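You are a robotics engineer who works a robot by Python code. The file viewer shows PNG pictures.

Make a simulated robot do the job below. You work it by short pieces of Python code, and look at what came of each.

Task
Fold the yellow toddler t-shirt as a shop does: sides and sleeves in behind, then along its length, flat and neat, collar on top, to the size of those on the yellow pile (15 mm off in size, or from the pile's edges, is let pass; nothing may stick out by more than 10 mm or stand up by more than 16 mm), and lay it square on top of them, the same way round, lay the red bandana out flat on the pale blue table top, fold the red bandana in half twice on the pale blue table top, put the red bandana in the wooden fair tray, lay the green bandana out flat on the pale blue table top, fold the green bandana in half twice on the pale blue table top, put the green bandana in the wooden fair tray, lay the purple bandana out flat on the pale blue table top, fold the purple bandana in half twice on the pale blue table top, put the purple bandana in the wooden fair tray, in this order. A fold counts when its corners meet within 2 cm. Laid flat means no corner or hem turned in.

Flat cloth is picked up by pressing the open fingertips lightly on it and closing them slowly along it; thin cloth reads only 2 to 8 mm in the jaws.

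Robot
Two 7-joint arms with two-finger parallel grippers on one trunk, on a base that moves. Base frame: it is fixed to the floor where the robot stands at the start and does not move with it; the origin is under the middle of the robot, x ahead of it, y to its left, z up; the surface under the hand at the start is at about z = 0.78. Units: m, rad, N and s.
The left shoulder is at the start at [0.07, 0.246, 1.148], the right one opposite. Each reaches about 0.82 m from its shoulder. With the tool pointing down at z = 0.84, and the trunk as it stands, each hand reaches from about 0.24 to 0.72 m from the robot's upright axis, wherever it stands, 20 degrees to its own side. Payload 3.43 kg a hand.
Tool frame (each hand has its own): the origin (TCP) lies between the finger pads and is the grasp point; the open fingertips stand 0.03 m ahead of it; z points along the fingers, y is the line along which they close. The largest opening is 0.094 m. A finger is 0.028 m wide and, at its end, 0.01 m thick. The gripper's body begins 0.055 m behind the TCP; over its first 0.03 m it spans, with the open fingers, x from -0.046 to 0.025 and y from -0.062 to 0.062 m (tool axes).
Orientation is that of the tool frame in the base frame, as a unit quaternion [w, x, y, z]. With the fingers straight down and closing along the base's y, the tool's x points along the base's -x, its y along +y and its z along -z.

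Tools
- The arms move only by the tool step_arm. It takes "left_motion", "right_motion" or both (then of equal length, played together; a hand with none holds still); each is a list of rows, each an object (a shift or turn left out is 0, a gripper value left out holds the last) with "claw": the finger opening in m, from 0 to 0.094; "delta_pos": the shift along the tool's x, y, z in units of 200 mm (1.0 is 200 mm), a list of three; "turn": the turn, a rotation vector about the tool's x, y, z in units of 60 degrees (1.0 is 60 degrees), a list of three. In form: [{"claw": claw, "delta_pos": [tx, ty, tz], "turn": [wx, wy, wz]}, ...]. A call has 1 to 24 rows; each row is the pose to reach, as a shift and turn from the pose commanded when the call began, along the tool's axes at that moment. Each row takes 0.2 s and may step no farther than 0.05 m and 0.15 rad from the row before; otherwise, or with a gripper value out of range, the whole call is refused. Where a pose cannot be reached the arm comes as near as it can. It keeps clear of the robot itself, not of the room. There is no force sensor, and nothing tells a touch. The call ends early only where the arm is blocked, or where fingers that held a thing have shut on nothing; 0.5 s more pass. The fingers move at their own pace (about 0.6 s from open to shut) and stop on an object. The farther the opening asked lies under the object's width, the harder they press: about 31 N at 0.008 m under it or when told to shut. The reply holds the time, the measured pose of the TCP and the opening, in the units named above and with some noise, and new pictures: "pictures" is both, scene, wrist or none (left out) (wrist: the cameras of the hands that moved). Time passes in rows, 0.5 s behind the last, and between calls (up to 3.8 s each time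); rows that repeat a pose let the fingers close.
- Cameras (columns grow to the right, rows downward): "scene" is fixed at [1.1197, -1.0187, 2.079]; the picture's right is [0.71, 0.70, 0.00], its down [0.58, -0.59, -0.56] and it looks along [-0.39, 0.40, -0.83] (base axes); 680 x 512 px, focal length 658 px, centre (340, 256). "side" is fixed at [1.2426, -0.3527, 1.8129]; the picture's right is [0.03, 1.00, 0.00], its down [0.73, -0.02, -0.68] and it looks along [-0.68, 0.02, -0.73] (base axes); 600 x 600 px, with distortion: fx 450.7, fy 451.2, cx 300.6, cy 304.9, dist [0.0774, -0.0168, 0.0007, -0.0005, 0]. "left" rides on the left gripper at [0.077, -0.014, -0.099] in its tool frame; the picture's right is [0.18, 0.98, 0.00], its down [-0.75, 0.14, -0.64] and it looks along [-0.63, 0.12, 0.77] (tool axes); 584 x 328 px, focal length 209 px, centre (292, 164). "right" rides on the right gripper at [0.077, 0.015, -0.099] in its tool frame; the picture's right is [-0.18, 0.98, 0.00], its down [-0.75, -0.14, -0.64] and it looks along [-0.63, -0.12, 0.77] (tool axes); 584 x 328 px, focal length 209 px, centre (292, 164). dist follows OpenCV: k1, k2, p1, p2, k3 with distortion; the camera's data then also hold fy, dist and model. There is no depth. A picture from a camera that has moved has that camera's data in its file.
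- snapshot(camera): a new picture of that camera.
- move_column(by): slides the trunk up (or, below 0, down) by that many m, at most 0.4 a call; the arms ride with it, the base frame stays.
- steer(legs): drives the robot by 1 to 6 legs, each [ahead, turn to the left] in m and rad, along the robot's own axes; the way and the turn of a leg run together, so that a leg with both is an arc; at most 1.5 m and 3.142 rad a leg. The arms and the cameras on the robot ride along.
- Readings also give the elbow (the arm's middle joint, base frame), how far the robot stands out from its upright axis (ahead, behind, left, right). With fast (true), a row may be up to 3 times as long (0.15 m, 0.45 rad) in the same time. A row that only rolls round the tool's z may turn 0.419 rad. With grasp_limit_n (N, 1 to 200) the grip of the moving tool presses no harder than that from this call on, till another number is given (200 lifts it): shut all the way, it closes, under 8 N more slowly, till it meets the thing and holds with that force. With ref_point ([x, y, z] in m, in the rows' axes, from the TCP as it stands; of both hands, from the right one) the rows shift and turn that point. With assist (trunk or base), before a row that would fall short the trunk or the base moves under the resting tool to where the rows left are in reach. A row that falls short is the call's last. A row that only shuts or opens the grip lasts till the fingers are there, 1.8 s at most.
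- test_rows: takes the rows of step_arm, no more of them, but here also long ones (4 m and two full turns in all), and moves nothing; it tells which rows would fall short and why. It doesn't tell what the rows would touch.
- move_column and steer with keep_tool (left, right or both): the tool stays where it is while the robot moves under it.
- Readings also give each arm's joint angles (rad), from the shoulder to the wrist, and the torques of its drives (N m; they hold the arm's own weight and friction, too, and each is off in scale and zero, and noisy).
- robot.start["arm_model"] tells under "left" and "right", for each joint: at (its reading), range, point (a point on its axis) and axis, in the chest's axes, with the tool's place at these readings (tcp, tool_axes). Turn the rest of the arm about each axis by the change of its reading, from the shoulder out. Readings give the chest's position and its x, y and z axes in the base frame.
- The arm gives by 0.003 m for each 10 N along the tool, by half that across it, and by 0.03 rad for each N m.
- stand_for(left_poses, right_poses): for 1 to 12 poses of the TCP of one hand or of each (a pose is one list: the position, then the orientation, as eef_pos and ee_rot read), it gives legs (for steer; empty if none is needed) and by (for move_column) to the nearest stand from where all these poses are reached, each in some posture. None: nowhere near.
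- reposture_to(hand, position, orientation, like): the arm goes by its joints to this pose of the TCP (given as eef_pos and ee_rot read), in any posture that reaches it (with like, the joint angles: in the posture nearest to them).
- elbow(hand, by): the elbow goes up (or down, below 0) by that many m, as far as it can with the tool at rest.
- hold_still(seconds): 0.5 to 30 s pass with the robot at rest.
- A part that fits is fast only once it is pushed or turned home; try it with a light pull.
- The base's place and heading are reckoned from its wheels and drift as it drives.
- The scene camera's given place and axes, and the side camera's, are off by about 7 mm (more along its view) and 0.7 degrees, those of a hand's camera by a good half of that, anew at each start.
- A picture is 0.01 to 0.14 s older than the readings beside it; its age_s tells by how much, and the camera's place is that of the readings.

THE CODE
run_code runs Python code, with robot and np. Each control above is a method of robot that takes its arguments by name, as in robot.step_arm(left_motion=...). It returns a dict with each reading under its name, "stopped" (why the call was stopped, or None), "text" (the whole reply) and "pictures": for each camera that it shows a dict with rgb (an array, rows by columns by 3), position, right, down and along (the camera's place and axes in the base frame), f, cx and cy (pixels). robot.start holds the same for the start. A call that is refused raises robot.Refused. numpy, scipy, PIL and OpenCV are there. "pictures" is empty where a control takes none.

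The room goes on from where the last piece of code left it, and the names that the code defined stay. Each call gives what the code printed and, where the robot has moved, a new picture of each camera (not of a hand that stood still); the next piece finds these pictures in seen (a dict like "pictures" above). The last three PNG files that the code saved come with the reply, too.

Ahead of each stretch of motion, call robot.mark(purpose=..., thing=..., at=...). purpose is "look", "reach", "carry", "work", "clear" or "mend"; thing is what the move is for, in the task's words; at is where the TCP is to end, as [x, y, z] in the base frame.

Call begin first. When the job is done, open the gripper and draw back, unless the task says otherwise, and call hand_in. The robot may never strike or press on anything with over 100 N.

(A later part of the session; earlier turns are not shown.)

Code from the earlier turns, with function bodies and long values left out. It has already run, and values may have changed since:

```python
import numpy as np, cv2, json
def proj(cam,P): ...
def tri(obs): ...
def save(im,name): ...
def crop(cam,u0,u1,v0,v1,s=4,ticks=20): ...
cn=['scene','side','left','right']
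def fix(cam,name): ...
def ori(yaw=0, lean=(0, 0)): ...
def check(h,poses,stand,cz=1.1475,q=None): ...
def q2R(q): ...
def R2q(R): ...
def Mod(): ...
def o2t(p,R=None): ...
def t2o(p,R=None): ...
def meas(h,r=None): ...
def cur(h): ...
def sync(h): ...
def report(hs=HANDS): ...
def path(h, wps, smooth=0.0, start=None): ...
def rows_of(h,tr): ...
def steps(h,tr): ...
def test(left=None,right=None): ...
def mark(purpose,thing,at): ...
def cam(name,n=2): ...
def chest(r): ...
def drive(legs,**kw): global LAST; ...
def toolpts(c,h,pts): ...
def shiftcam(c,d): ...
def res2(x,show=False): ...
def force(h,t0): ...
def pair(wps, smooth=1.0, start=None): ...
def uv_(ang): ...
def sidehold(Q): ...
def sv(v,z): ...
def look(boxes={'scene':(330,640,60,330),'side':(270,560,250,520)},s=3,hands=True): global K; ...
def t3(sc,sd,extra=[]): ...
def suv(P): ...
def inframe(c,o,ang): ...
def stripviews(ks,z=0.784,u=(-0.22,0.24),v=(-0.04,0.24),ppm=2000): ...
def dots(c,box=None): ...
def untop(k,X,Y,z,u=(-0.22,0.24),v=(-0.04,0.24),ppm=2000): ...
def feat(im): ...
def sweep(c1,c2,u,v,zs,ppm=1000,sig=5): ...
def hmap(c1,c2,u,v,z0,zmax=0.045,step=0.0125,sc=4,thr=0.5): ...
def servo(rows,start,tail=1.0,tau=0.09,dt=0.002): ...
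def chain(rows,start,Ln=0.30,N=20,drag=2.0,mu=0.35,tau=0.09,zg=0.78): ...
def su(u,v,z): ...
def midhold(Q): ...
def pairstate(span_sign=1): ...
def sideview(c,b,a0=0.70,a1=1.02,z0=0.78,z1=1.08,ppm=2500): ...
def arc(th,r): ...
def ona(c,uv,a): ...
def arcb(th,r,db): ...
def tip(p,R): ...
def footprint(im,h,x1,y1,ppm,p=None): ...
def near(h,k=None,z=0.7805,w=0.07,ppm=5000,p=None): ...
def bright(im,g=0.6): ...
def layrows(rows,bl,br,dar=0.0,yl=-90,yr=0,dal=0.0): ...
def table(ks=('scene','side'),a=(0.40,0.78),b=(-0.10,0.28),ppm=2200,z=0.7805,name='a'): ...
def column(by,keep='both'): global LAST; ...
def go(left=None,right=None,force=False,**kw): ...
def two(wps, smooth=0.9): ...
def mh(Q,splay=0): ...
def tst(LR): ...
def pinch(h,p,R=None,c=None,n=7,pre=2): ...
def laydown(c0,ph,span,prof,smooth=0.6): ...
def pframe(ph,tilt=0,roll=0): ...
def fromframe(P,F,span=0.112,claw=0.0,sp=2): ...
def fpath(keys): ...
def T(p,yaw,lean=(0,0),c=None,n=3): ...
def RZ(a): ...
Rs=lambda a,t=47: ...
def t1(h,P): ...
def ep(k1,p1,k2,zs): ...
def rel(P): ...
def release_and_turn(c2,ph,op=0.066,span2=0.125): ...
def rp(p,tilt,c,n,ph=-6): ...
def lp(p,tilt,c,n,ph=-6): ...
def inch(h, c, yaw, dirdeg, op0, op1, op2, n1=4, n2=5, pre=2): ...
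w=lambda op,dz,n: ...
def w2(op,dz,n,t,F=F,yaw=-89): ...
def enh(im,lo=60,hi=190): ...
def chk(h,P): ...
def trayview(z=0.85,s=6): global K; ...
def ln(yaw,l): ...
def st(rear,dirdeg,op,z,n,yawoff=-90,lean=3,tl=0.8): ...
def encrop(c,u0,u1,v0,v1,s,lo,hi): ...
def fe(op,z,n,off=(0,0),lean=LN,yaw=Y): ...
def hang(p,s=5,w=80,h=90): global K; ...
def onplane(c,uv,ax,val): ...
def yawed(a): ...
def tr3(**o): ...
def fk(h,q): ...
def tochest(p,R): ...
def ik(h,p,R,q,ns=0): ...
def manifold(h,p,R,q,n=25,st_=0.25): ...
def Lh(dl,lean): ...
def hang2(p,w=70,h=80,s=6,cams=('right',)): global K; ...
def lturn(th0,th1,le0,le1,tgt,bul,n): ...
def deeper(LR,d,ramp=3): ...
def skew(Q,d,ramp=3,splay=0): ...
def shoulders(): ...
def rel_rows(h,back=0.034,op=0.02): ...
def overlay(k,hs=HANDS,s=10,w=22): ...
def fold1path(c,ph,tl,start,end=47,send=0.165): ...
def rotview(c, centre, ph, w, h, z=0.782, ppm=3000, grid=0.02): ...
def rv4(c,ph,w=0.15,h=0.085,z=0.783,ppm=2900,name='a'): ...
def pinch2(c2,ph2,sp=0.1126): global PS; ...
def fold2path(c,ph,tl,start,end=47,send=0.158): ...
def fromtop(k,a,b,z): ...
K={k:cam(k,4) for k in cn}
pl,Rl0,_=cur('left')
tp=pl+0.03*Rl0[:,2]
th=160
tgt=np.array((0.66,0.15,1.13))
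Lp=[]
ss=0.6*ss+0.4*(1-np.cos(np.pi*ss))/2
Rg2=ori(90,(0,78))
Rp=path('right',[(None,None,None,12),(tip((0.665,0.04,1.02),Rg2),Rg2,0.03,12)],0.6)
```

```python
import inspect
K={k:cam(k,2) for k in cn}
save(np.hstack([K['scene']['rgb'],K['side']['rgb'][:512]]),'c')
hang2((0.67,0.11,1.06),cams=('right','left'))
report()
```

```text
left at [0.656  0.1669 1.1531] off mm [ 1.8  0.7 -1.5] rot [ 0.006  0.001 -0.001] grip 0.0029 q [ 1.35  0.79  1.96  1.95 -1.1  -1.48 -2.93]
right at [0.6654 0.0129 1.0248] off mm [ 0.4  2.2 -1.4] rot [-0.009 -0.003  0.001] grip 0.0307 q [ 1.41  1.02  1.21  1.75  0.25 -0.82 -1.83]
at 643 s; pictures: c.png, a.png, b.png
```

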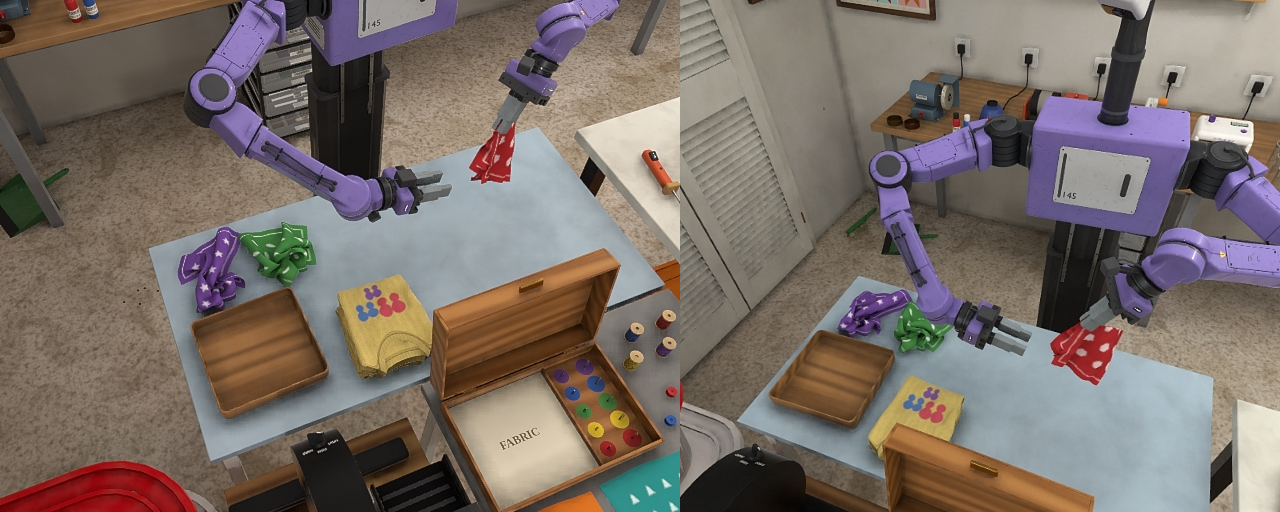

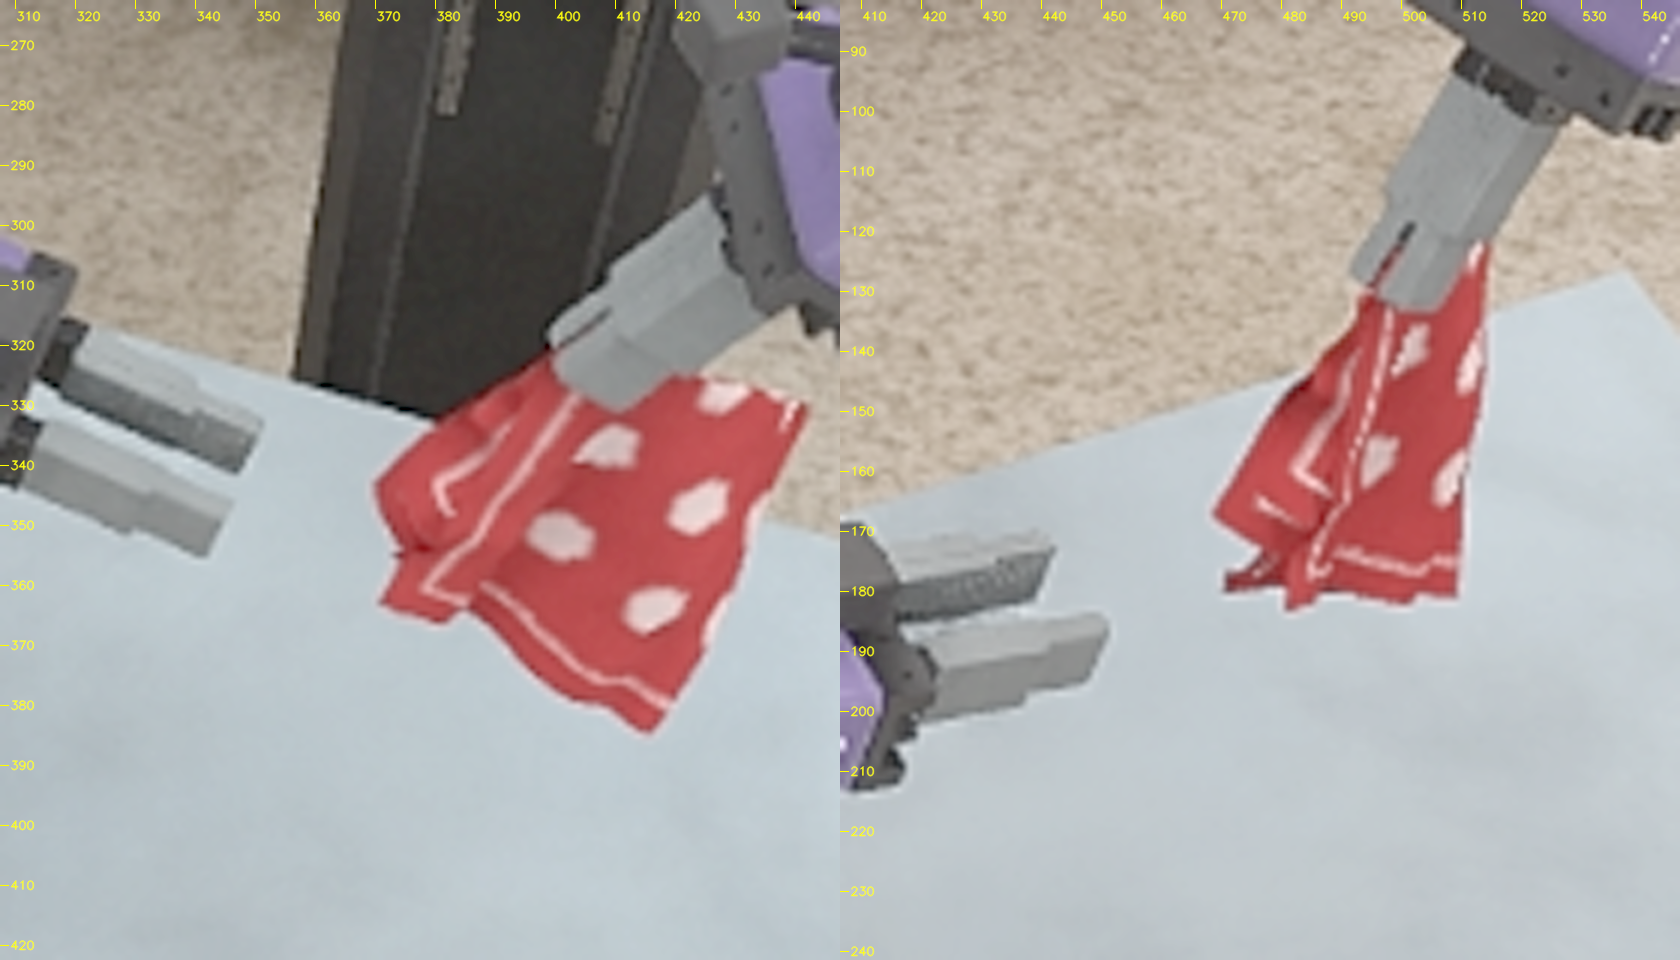

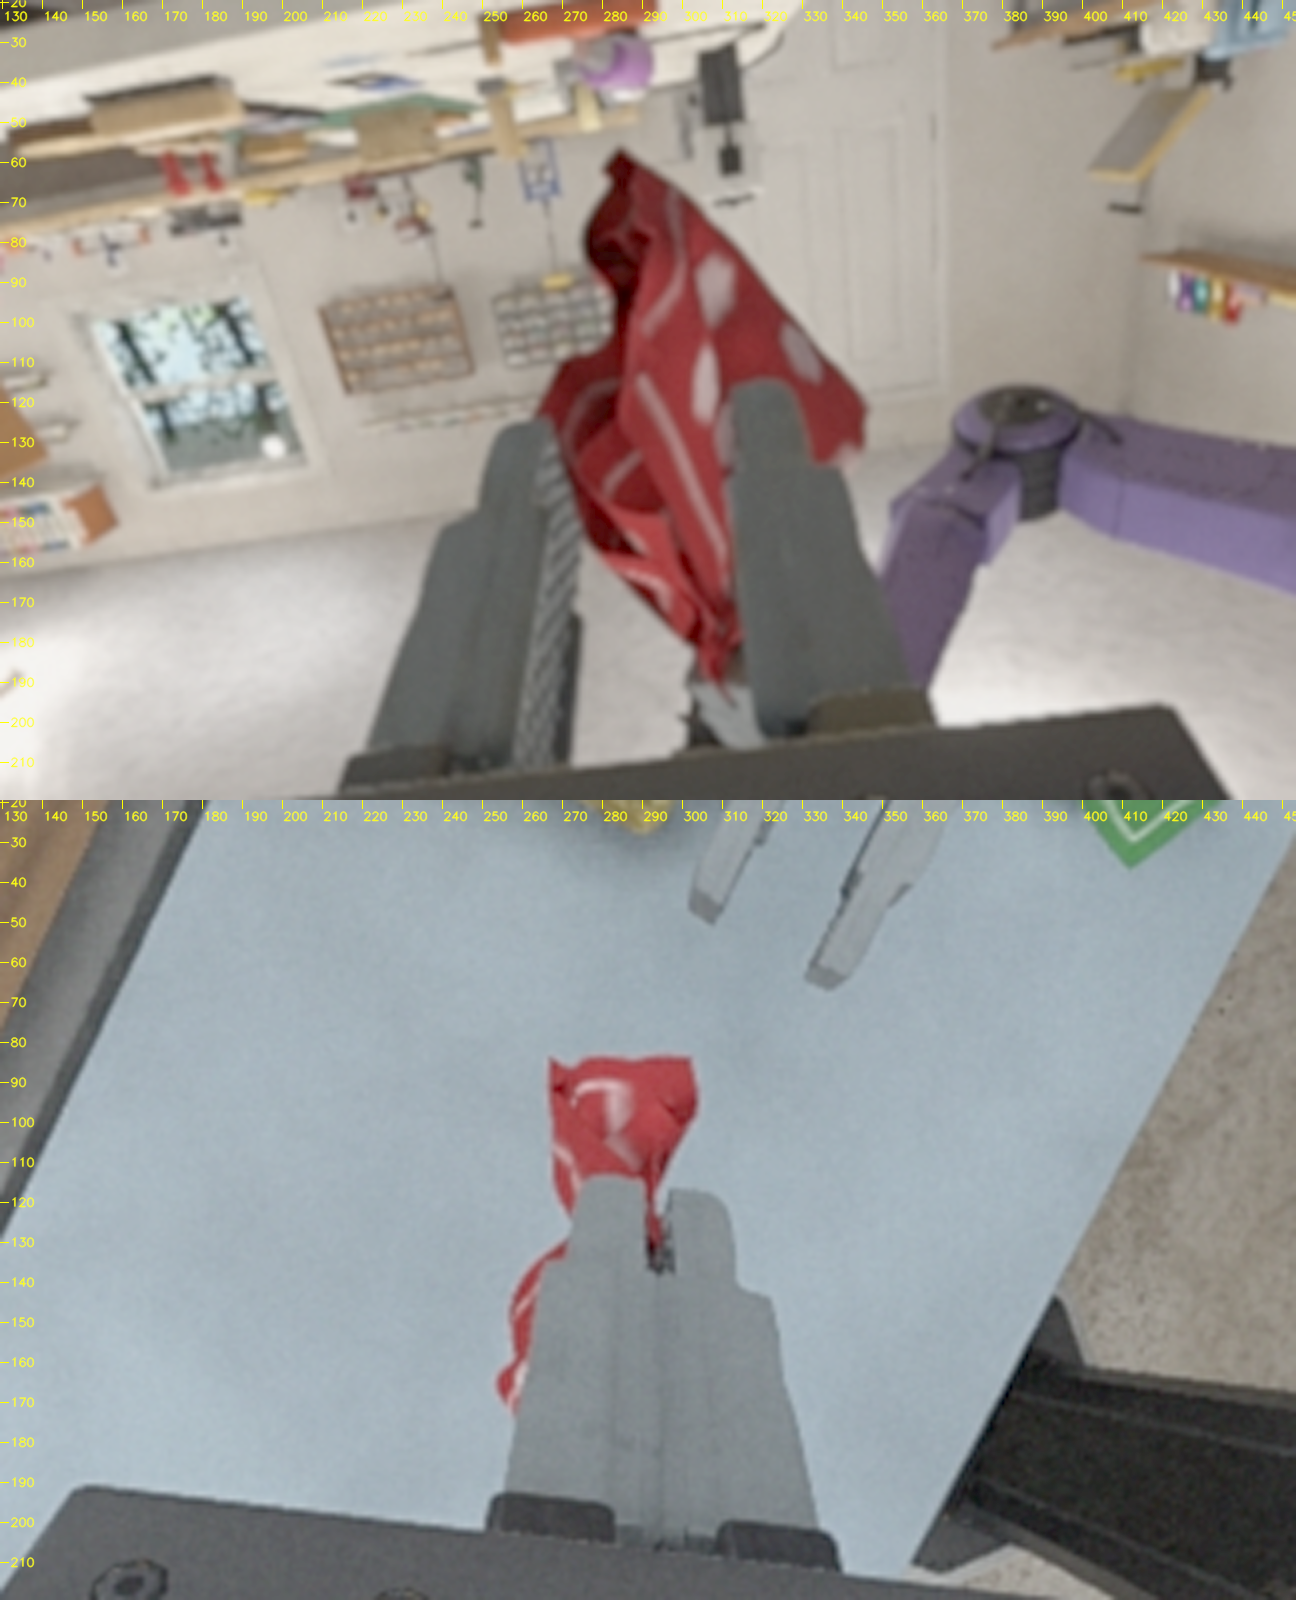

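```python
tr3(scene=(470.5,179.5),side=(372.5,355),right=(286,110))
tr3(scene=(470.5,179.5),side=(372.5,355))
tr3(scene=(481,183),side=(370.5,363))
tr3(scene=(468.5,167),side=(369.5,344))
tr3(scene=(509,181),side=(416,385))
K={k:cam(k,4) for k in cn}
save(np.hstack([bright(crop(K['right'],250,350,50,170,8,10)),bright(crop(K['scene'],455,515,130,202,13,10))[:936].repeat(1,0)[:960] if False else cv2.resize(bright(crop(K['scene'],455,515,130,202,13,10)),(800,960))]),'a')
```

```text
[0.6713 0.1029 1.0136] [(0.1, -1.0), (-0.6, 0.8), (0.1, -0.3)] {'left': (293.1, 98.8)}
[0.6699 0.1033 1.0117] [(-0.2, -0.9), (-0.3, 0.9)] {'left': (293.7, 100.0), 'right': (287.2, 107.5)}
[0.7043 0.1064 1.0326] [(0.0, 0.2), (0.1, -0.2)] {'left': (267.3, 83.8), 'right': (258.5, 132.0)}
[0.669  0.093  1.0498] [(0.2, 0.7), (0.2, -0.6)] {'left': (302.5, 84.1), 'right': (294.1, 147.3)}
[0.6731 0.2083 0.9619] [(0.0, 0.0), (0.0, -0.0)] {'left': (256.8, 169.1), 'right': (283.0, 52.5)}
at 643 s; pictures: a.png
```

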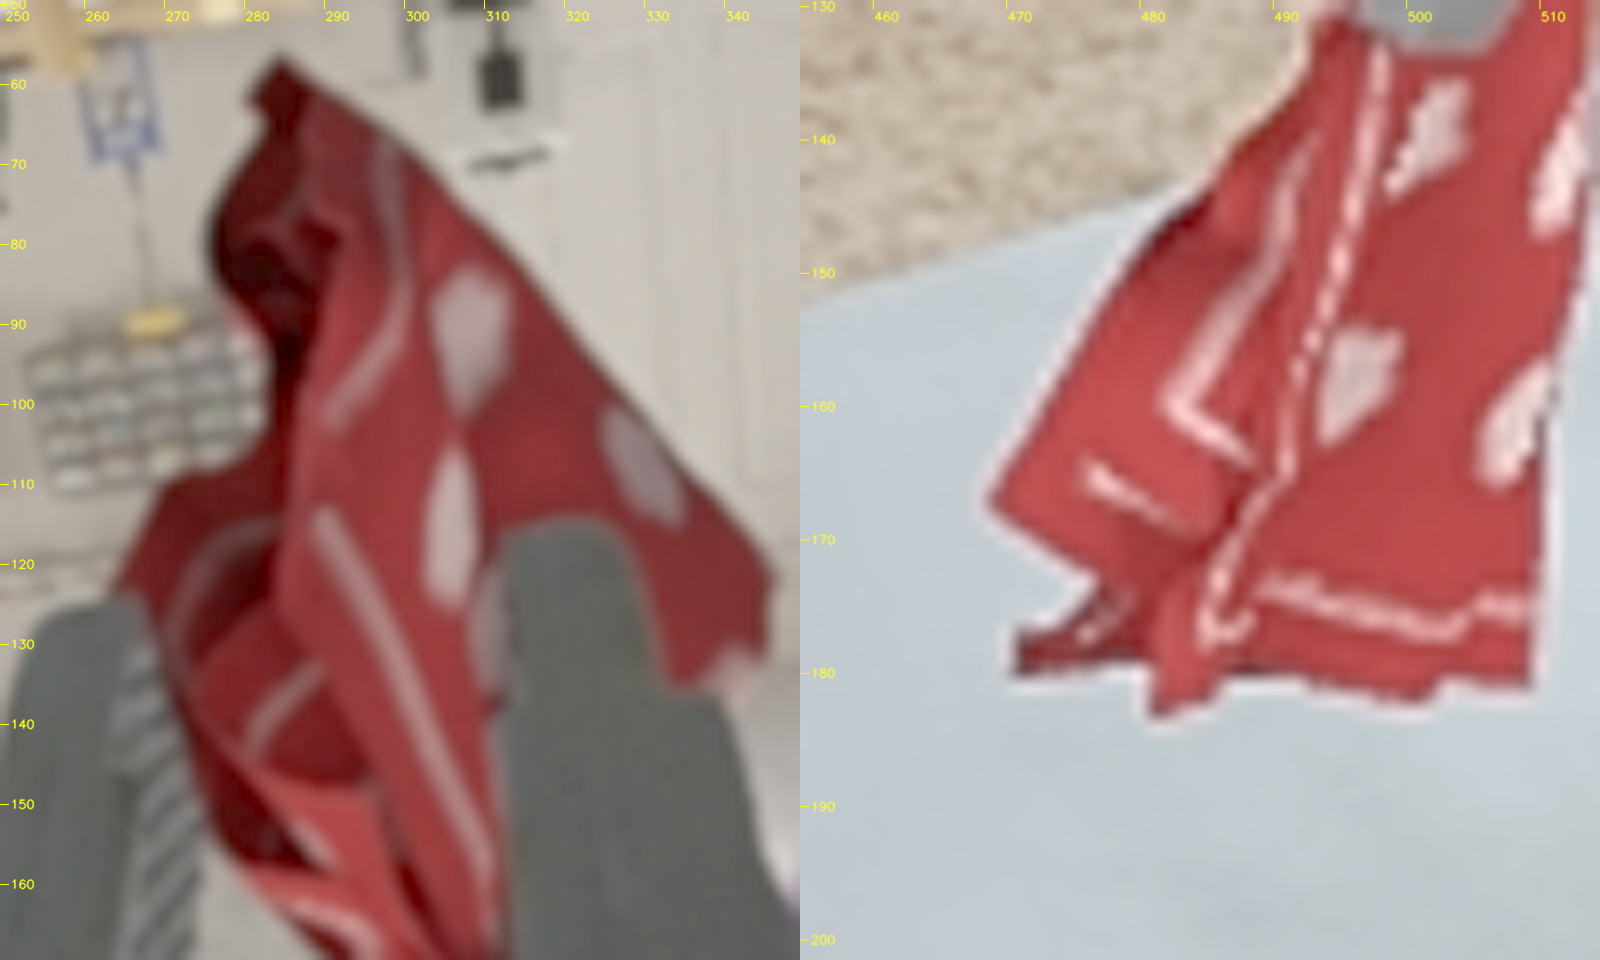

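```python
mark('mend','red bandana',tip((0.667,0.121,1.013),ori(90,(0,78))))
P=path('right',[T((0.667,0.085,1.015),90,(0,78),0.024,3),T((0.667,0.120,1.013),90,(0,78),0.024,4)],0.5)
go(right=P)
hang2((0.67,0.11,1.04),w=50,h=55,s=8,cams=('right','left'))
report()
```

```text
right at [0.6673 0.0931 1.0173] off mm [ 0.3  2.5 -1.9] rot [-0.006 -0.002  0.001] grip 0.0238 q [ 1.36  0.81  1.26  1.7   0.26 -0.64 -1.9 ]
left at [0.656  0.1669 1.1531] off mm [ 1.8  0.7 -1.5] rot [ 0.005  0.004 -0.002] grip 0.0029 q [ 1.35  0.79  1.96  1.95 -1.1  -1.48 -2.93]
right at [0.6673 0.0931 1.0173] off mm [ 0.3  2.5 -1.9] rot [-0.006 -0.002  0.001] grip 0.0238 q [ 1.36  0.81  1.26  1.7   0.26 -0.64 -1.9 ]
at 645 s; pictures: scene, right, side, a.png, b.png
```

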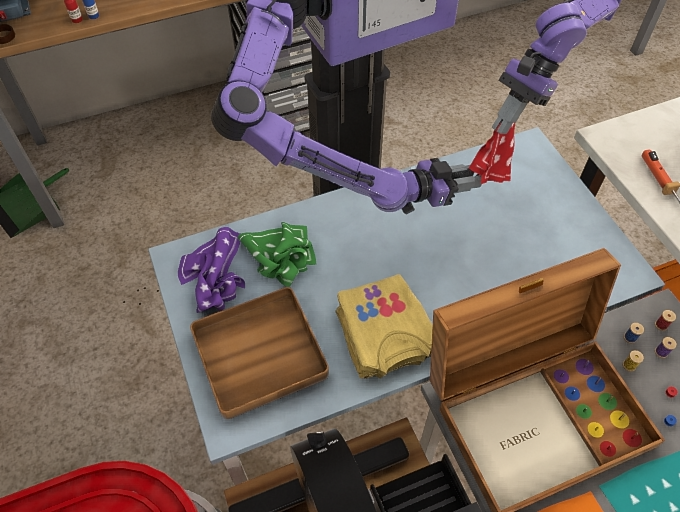

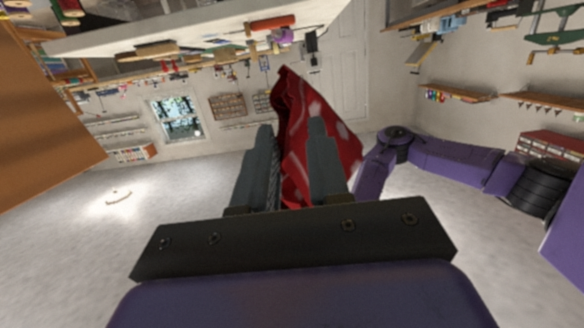

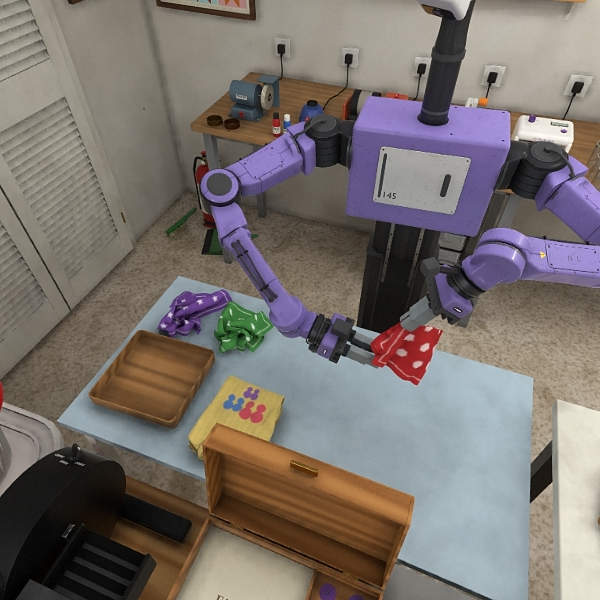

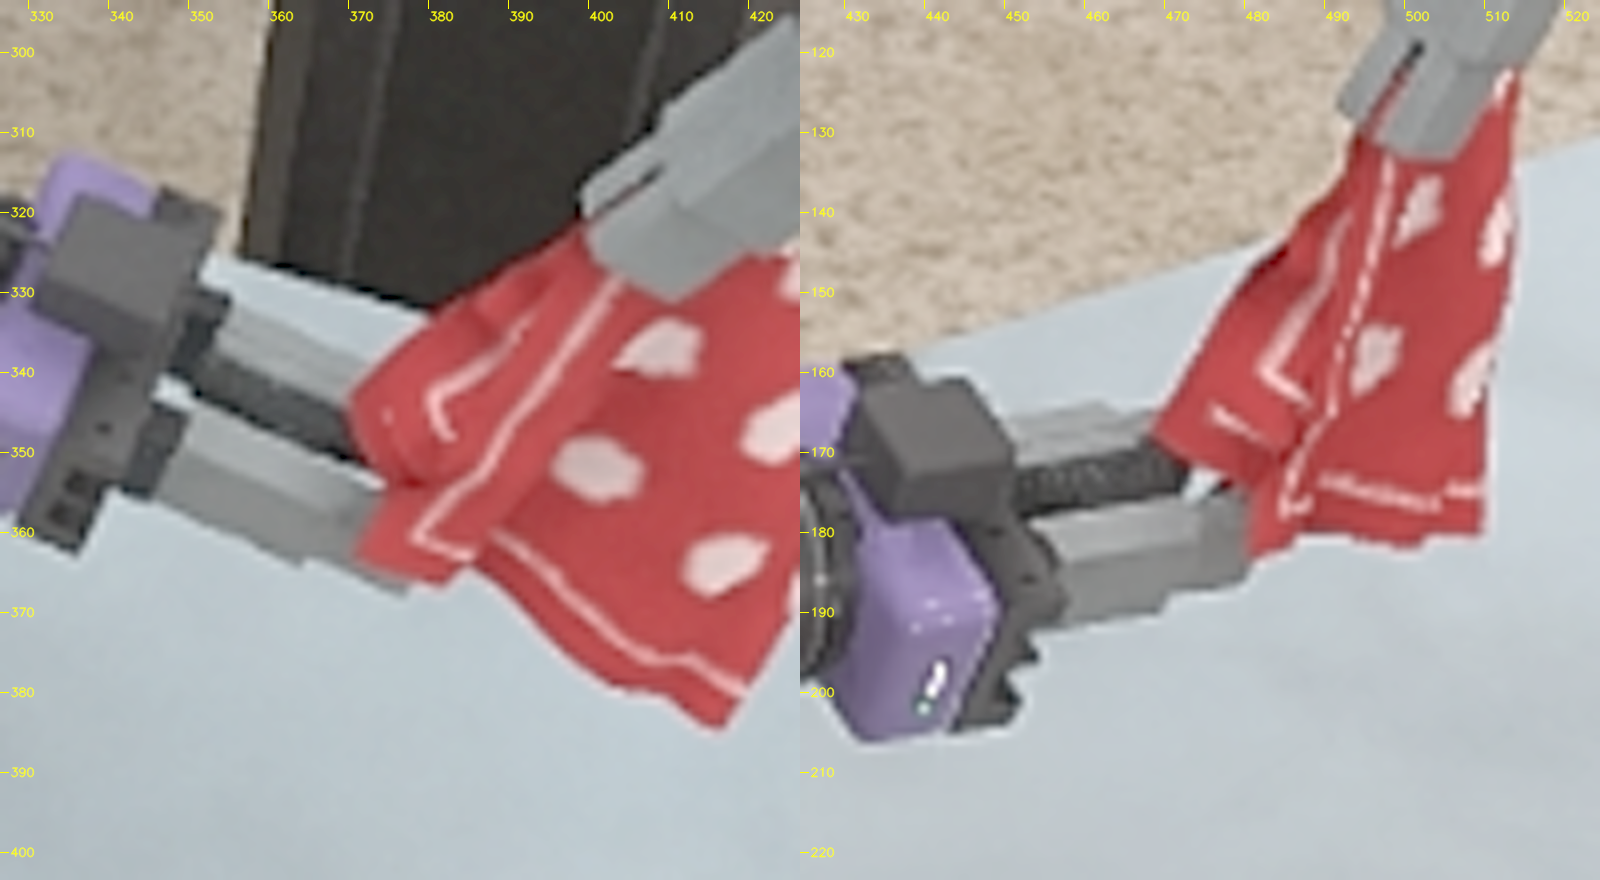

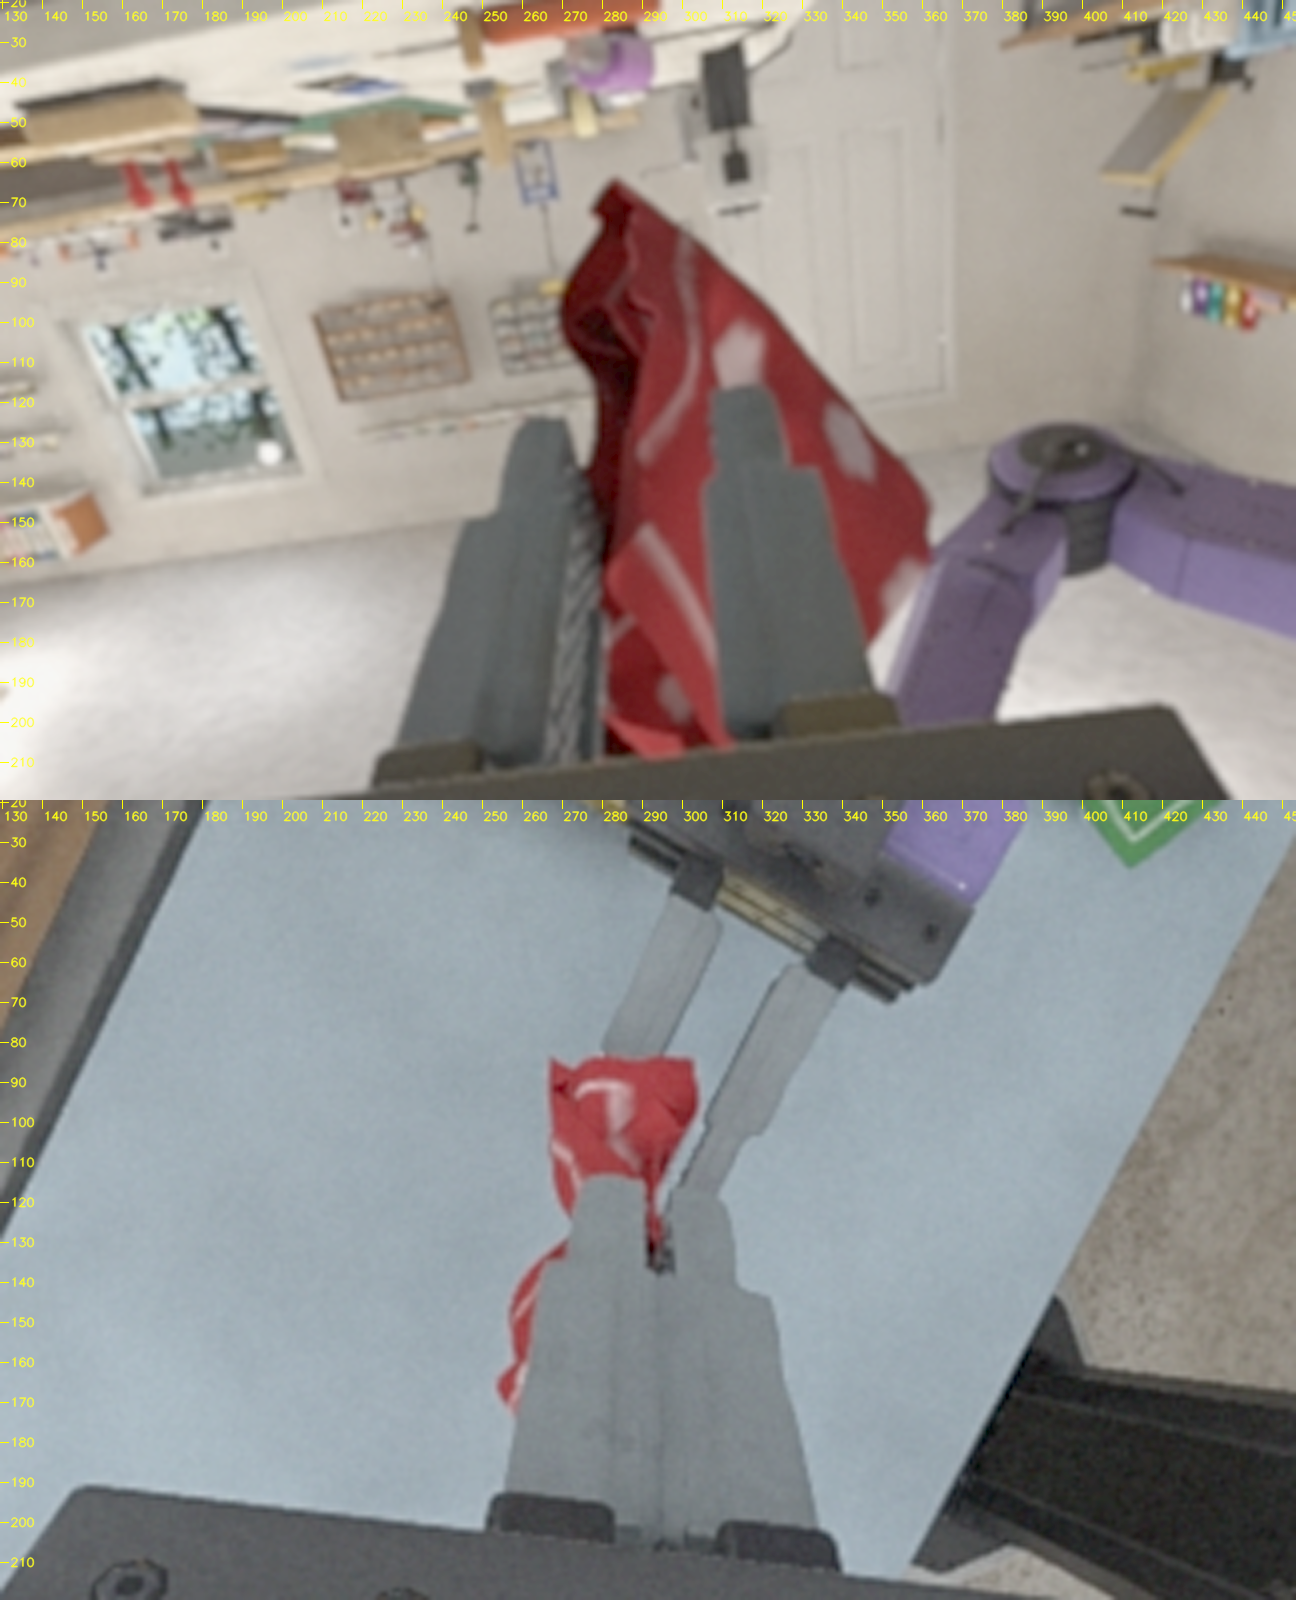

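```python
c=cam('right',8)
im=crop(c,260,330,105,185,12,10).astype(float)
g=np.clip((im[...,0]-60)*2.5,0,255).astype(np.uint8)
save(np.hstack([bright(im.astype(np.uint8)),np.dstack([g]*3)]),'a')
print(proj(c,np.array((0.6713,0.1029,1.0136))))
```

```text
[283.51025373 149.57825483]
at 645 s; pictures: a.png
```

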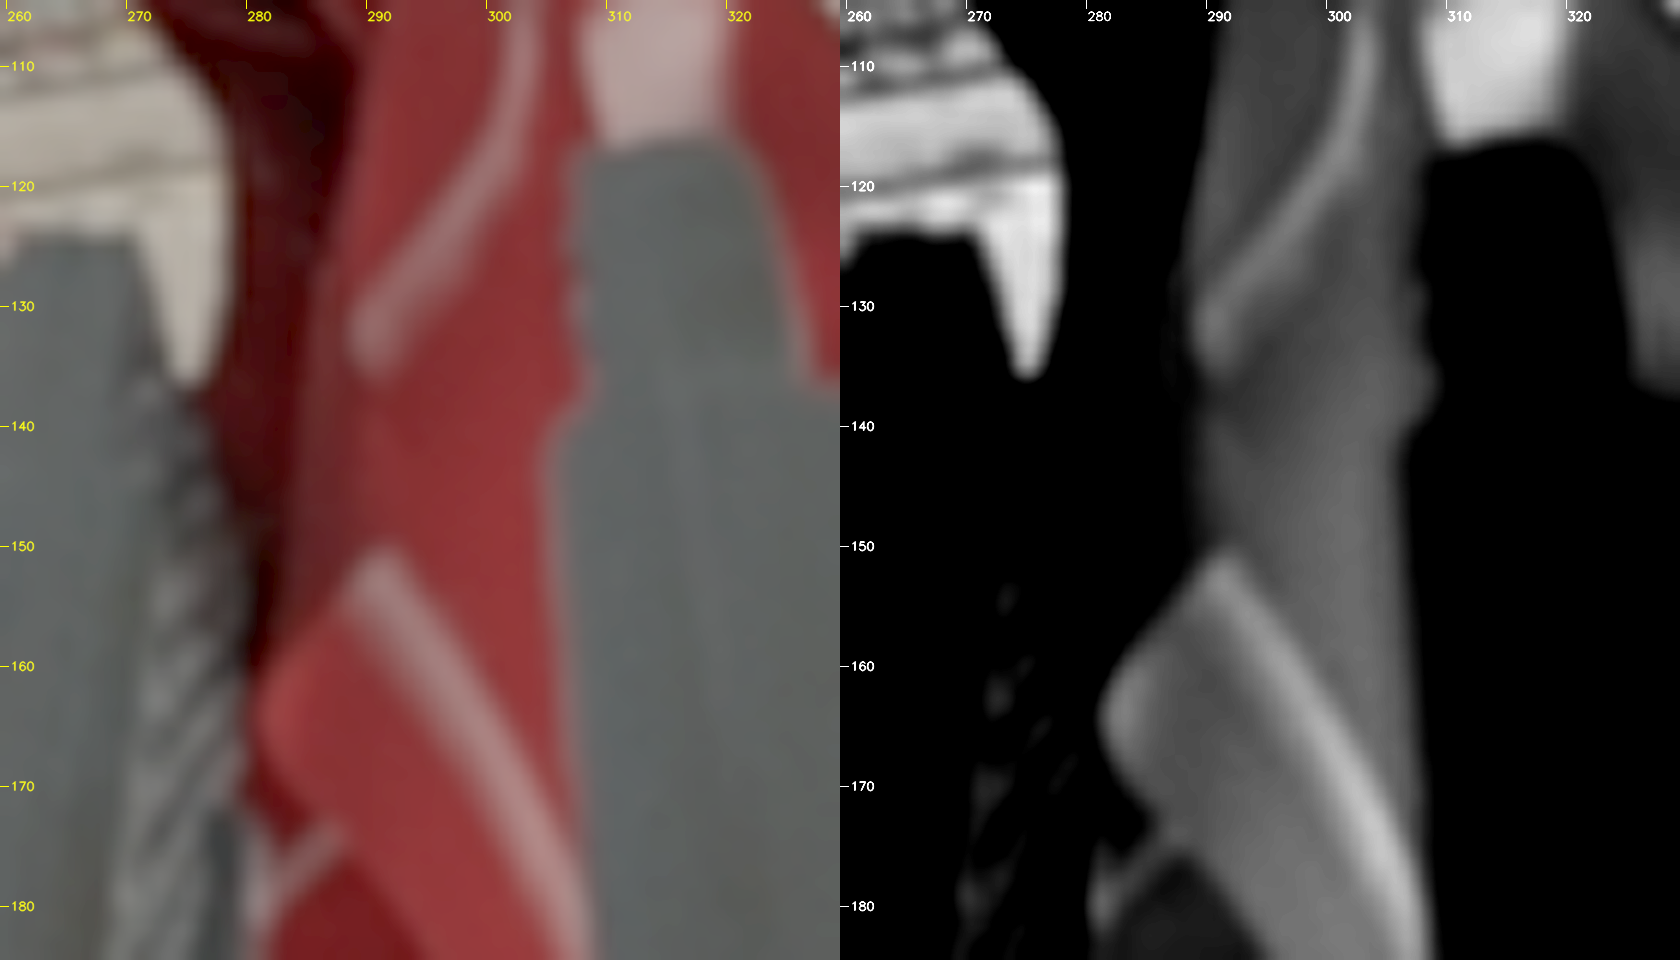

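```python
c=K['right'];print(c.keys())
c0=dict(c);c0['position']=np.array(c['position'])+(np.array([0.6654,0.0129,1.0248])-np.array([0.6673,0.0931,1.0173]))
print(proj(c0,np.array((0.6713,0.1029,1.0136))))
for a,b in [((284,123),(281,164)),((289.5,113.5),(291,151)),((290.5,102.5),(290,134)),((299,88),(301.5,117))]:
    P_,e=tri([(c0,np.array(a)+.5),(c,np.array(b)+.5)]);print(np.round(P_,4),np.round(e,1).tolist(),proj(K['scene'],P_),proj(K['side'],P_))
```

```text
dict_keys(['position', 'right', 'down', 'along', 'f', 'cx', 'cy', 'age_s', 'rgb', 'reading', 'raw'])
[286.65014628 110.27726479]
[0.6768 0.1131 1.0291] [[0.3, 0.0], [-0.4, -0.0]] [477.77513791 174.66746779] [377.32670919 355.33709296]
[0.6687 0.1142 1.0204] [[1.0, -0.0], [-1.4, 0.1]] [475.72995334 174.57281605] [378.2691889  355.05534762]
[0.6675 0.1245 1.0114] [[0.1, 0.0], [-0.2, -0.0]] [478.98307863 175.62319454] [382.52033506 358.54031259]
[0.6564 0.1103 0.9967] [[-0.3, 0.0], [0.4, -0.0]] [469.57315885 178.41058874] [376.53974087 356.73643597]
at 645 s; pictures: none, as the robot has not moved
```

```python
def Rh(dr,lean): return RZ(dr+90)@ori(90,(0,-lean))
P=path('right',[T((0.668,0.124,1.017),90,(0,78),0.02,2),(None,None,0.0,4)],0)
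go(right=P)
hang2((0.67,0.11,1.04),w=50,h=55,s=8,cams=('right',))
pl,Rl,_=cur('left');tl=pl+0.03*Rl[:,2]
def Lw(p,R,c,n): return (tip(p,R),R,c,n)
for dr,tg in[(0,(0.72,0.03,1.16)),(-20,(0.72,0.0,1.16)),(-30,(0.72,-0.02,1.16)),(-30,(0.74,0.0,1.16))]:
    Rp=path('right',[(None,None,None,4),T((0.675,0.09,1.06),92,(0,50),0.0,5),T((0.68,0.05,1.12),115,(5,0),0.0,8),Lw(tg,Rh(dr,80),0.0,12)],0.8)
    print(dr,tg,chk('right',Rp),t1('right',Rp))
```

```text
right at [0.6684 0.0972 1.0215] off mm [ 0.4  2.5 -1.7] rot [-0.008 -0.002  0.002] grip 0.002 q [ 1.37  0.8   1.26  1.7   0.26 -0.63 -1.89]
0 (0.72, 0.03, 1.16) [0.013 0.14 ] every row is in reach
-20 (0.72, 0.0, 1.16) [0.013 0.126] every row is in reach
-30 (0.72, -0.02, 1.16) [0.013 0.122] every row is in reach
-30 (0.74, 0.0, 1.16) [0.013 0.122] every row is in reach
at 648 s; pictures: scene, right, side, a.png, b.png
```

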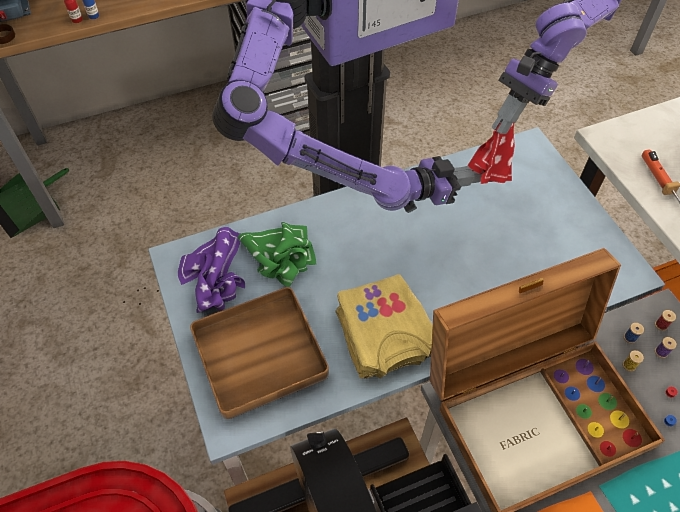

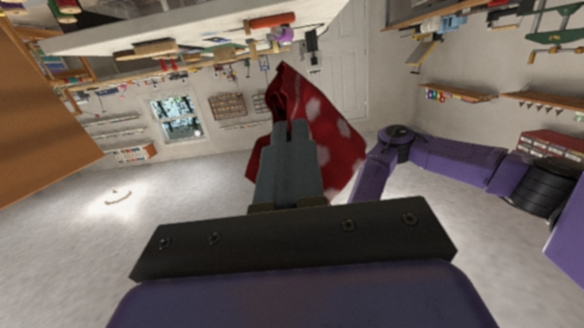

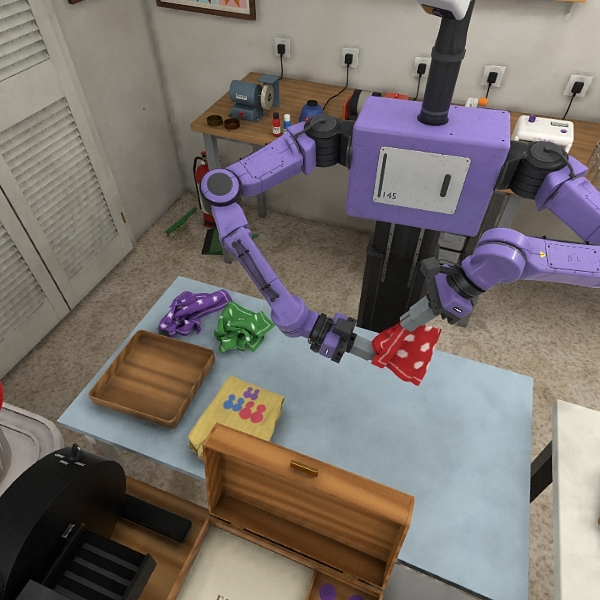

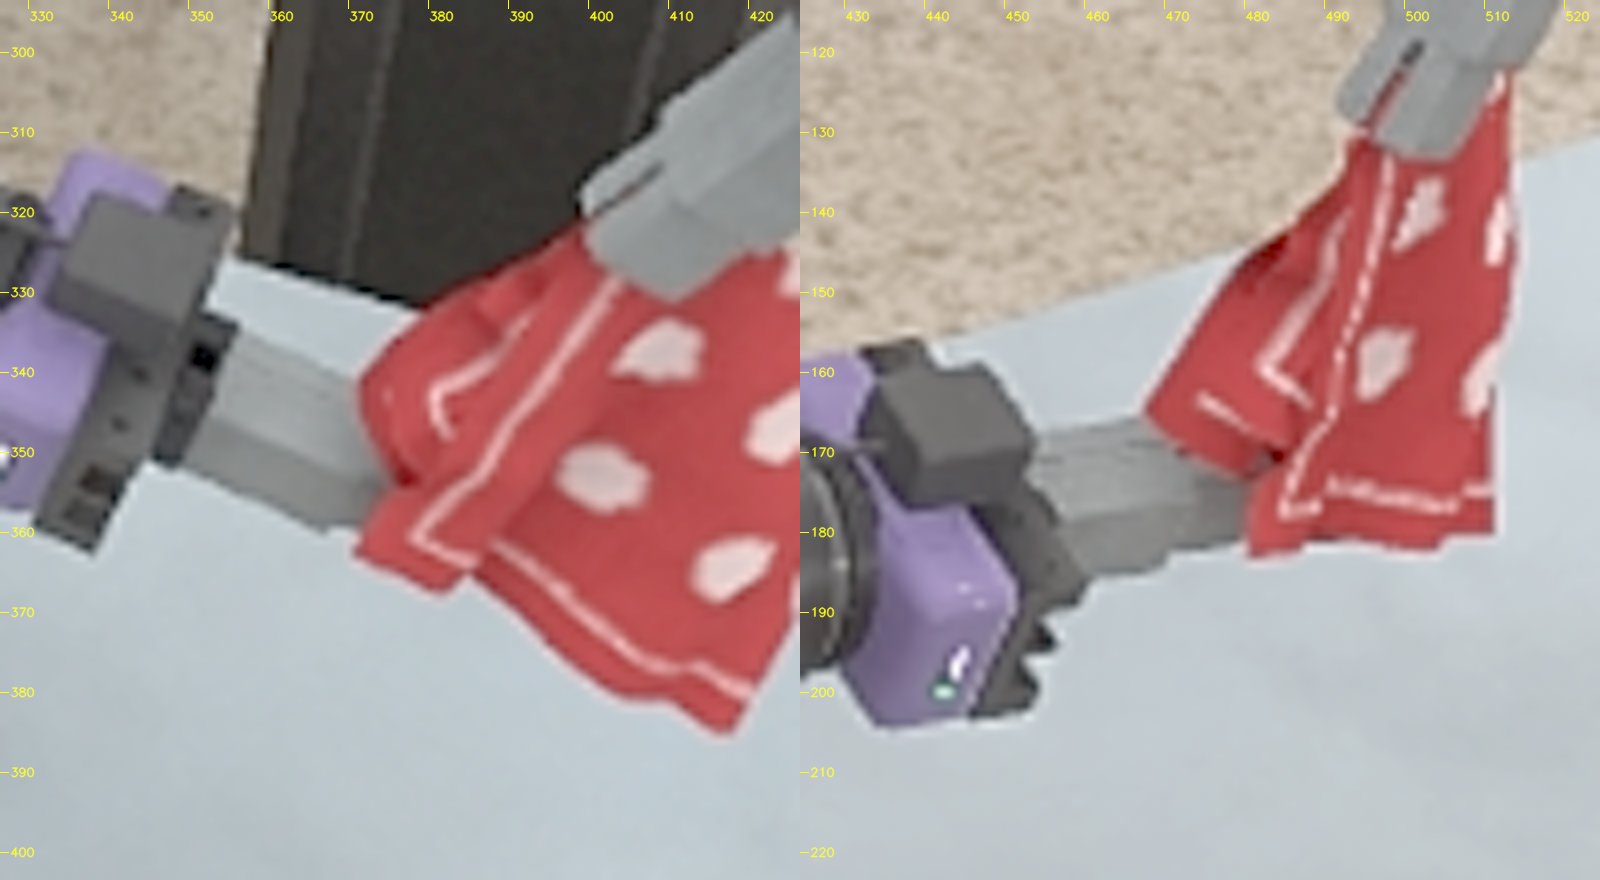

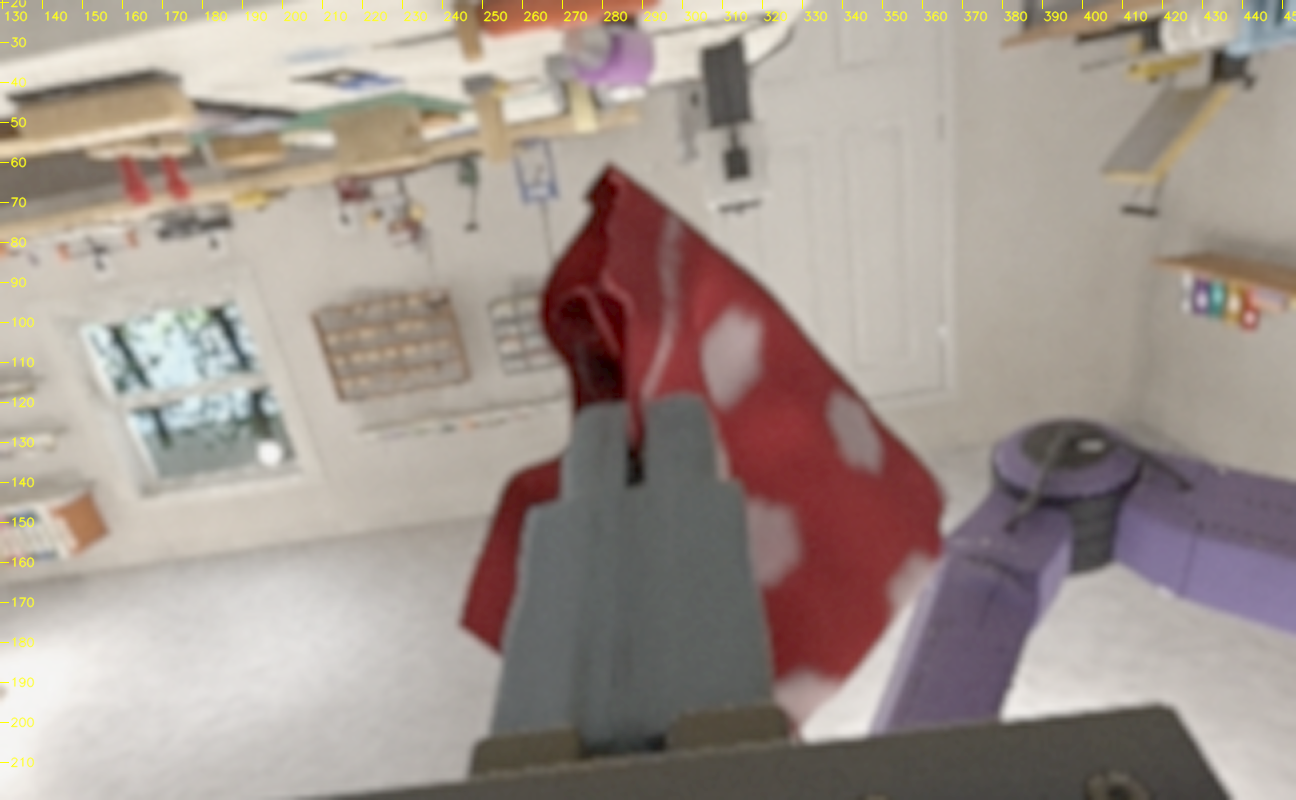

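```python
Rp=path('right',[T((0.67,0.09,1.07),90,(0,52),0.0,5),T((0.675,0.075,1.12),96,(0,22),0.0,5),T((0.69,0.045,1.15),120,(12,-12),0.0,7),Lw((0.72,0.01,1.165),Rh(-20,80),0.0,13)],0.8)
Lp=path('left',[Lw((0.66,0.185,1.10),Rl,0.0,5),Lw((0.66,0.185,1.075),Rl,0.0,2),Lw((0.66,0.19,1.07),Rl,0.03,2),Lw((0.65,0.23,1.08),Rl,0.03,3),T((0.645,0.22,1.04),-200,(10,-45),0.03,7),T((0.65,0.20,0.99),-145,(14,-58),0.035,7),Lw((0.66,0.16,0.94),RZ(15)@ori(-90,(0,-74)),0.04,7)],0.6)
Rp=Rp+[Rp[-1]]*(len(Lp)-len(Rp))
print(chk('left',Lp),chk('right',Rp))
print([round(float(np.linalg.norm((l[0]+0.03*l[1][:,2])-(r[0]+0.03*r[1][:,2]))),3) for l,r in zip(Lp,Rp)])
mark('mend','red bandana',Rp[-1][0]);go(Lp,Rp)
hang2((0.72,0.02,0.99),w=70,h=85,s=6,cams=('left',))
```

```text
[0.014 0.176] [0.014 0.111]
[0.105, 0.096, 0.093, 0.094, 0.097, 0.098, 0.102, 0.11, 0.121, 0.137, 0.155, 0.171, 0.179, 0.186, 0.193, 0.2, 0.208, 0.214, 0.219, 0.224, 0.229, 0.234, 0.24, 0.245, 0.251, 0.256, 0.26, 0.263, 0.267, 0.271, 0.273, 0.275, 0.277]
Traceback (most recent call last):
  File "code256", line 6, in <module>
    mark('mend','red bandana',Rp[-1][0]);go(Lp,Rp)
                                         ~~^^^^^^^
  File "code64", line 13, in go
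    ok=_go(left,right,**kw)
  File "code8", line 59, in go
    LAST=robot.step_arm(**{h+'_motion':rows_of(h,t[i:i+24]) for h,t in trs.items()},**kw)
Refused: row 3 steps farther than a row can; nothing moved
at 653 s; pictures: scene, right, left, side
```

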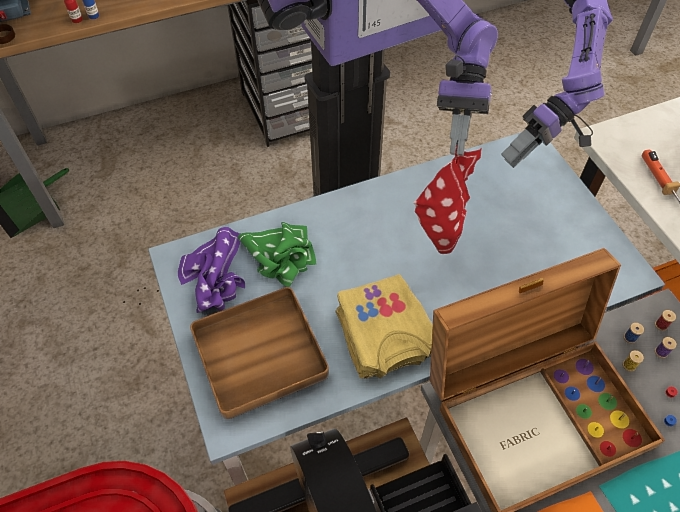

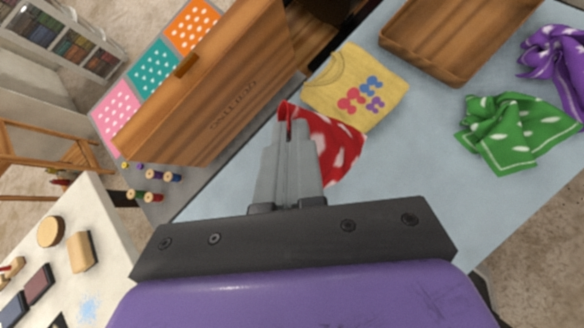

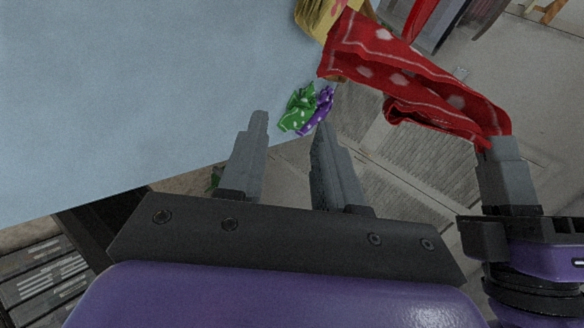

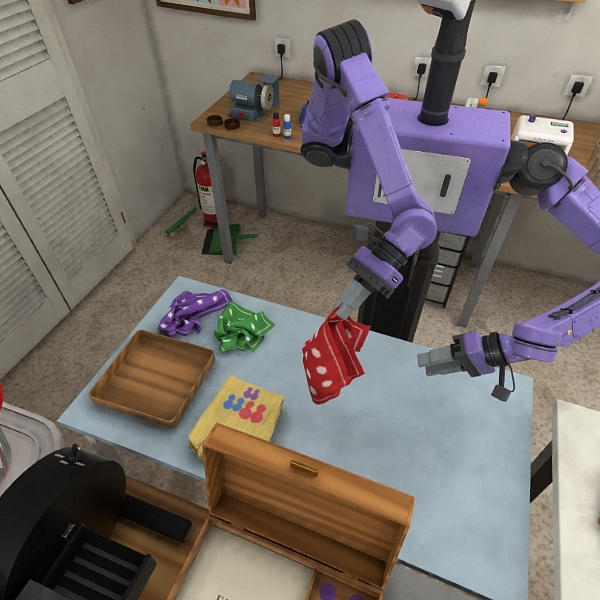

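```python
_go0=go
def go(left=None,right=None,**kw):
    for h,tr in(('left',left),('right',right)):
        if tr:
            m=chk(h,tr)
            if (m[0]>0.0495 or m[1]>0.149) and not kw.get('fast'): raise RuntimeError('step too long %s %s'%(h,m))
    return _go0(left,right,**kw)
report();print(cur('left')[0],cur('right')[0])
hang2((0.70,0.03,1.03),w=60,h=75,s=7,cams=('right',))
save(bright(crop(K['left'],300,540,0,180,7,10)),'c')
```

```text
left at [0.6447 0.2311 1.0202] off mm [ 1.9  1.3 -0.9] rot [ 0.003  0.006 -0.004] grip 0.0328 q [ 0.77  1.03  2.13  1.89 -0.94 -1.01 -2.18]
right at [0.6883 0.0378 1.1727] off mm [-0.   3.3 -1.4] rot [-0.008 -0.003  0.001] grip 0.0017 q [ 2.68 -0.15  0.7   1.92 -1.   -1.27 -0.42]
[0.64289204 0.22972166 1.02105177] [0.68834709 0.03445257 1.17412523]
at 656 s; pictures: a.png, b.png, c.png
```

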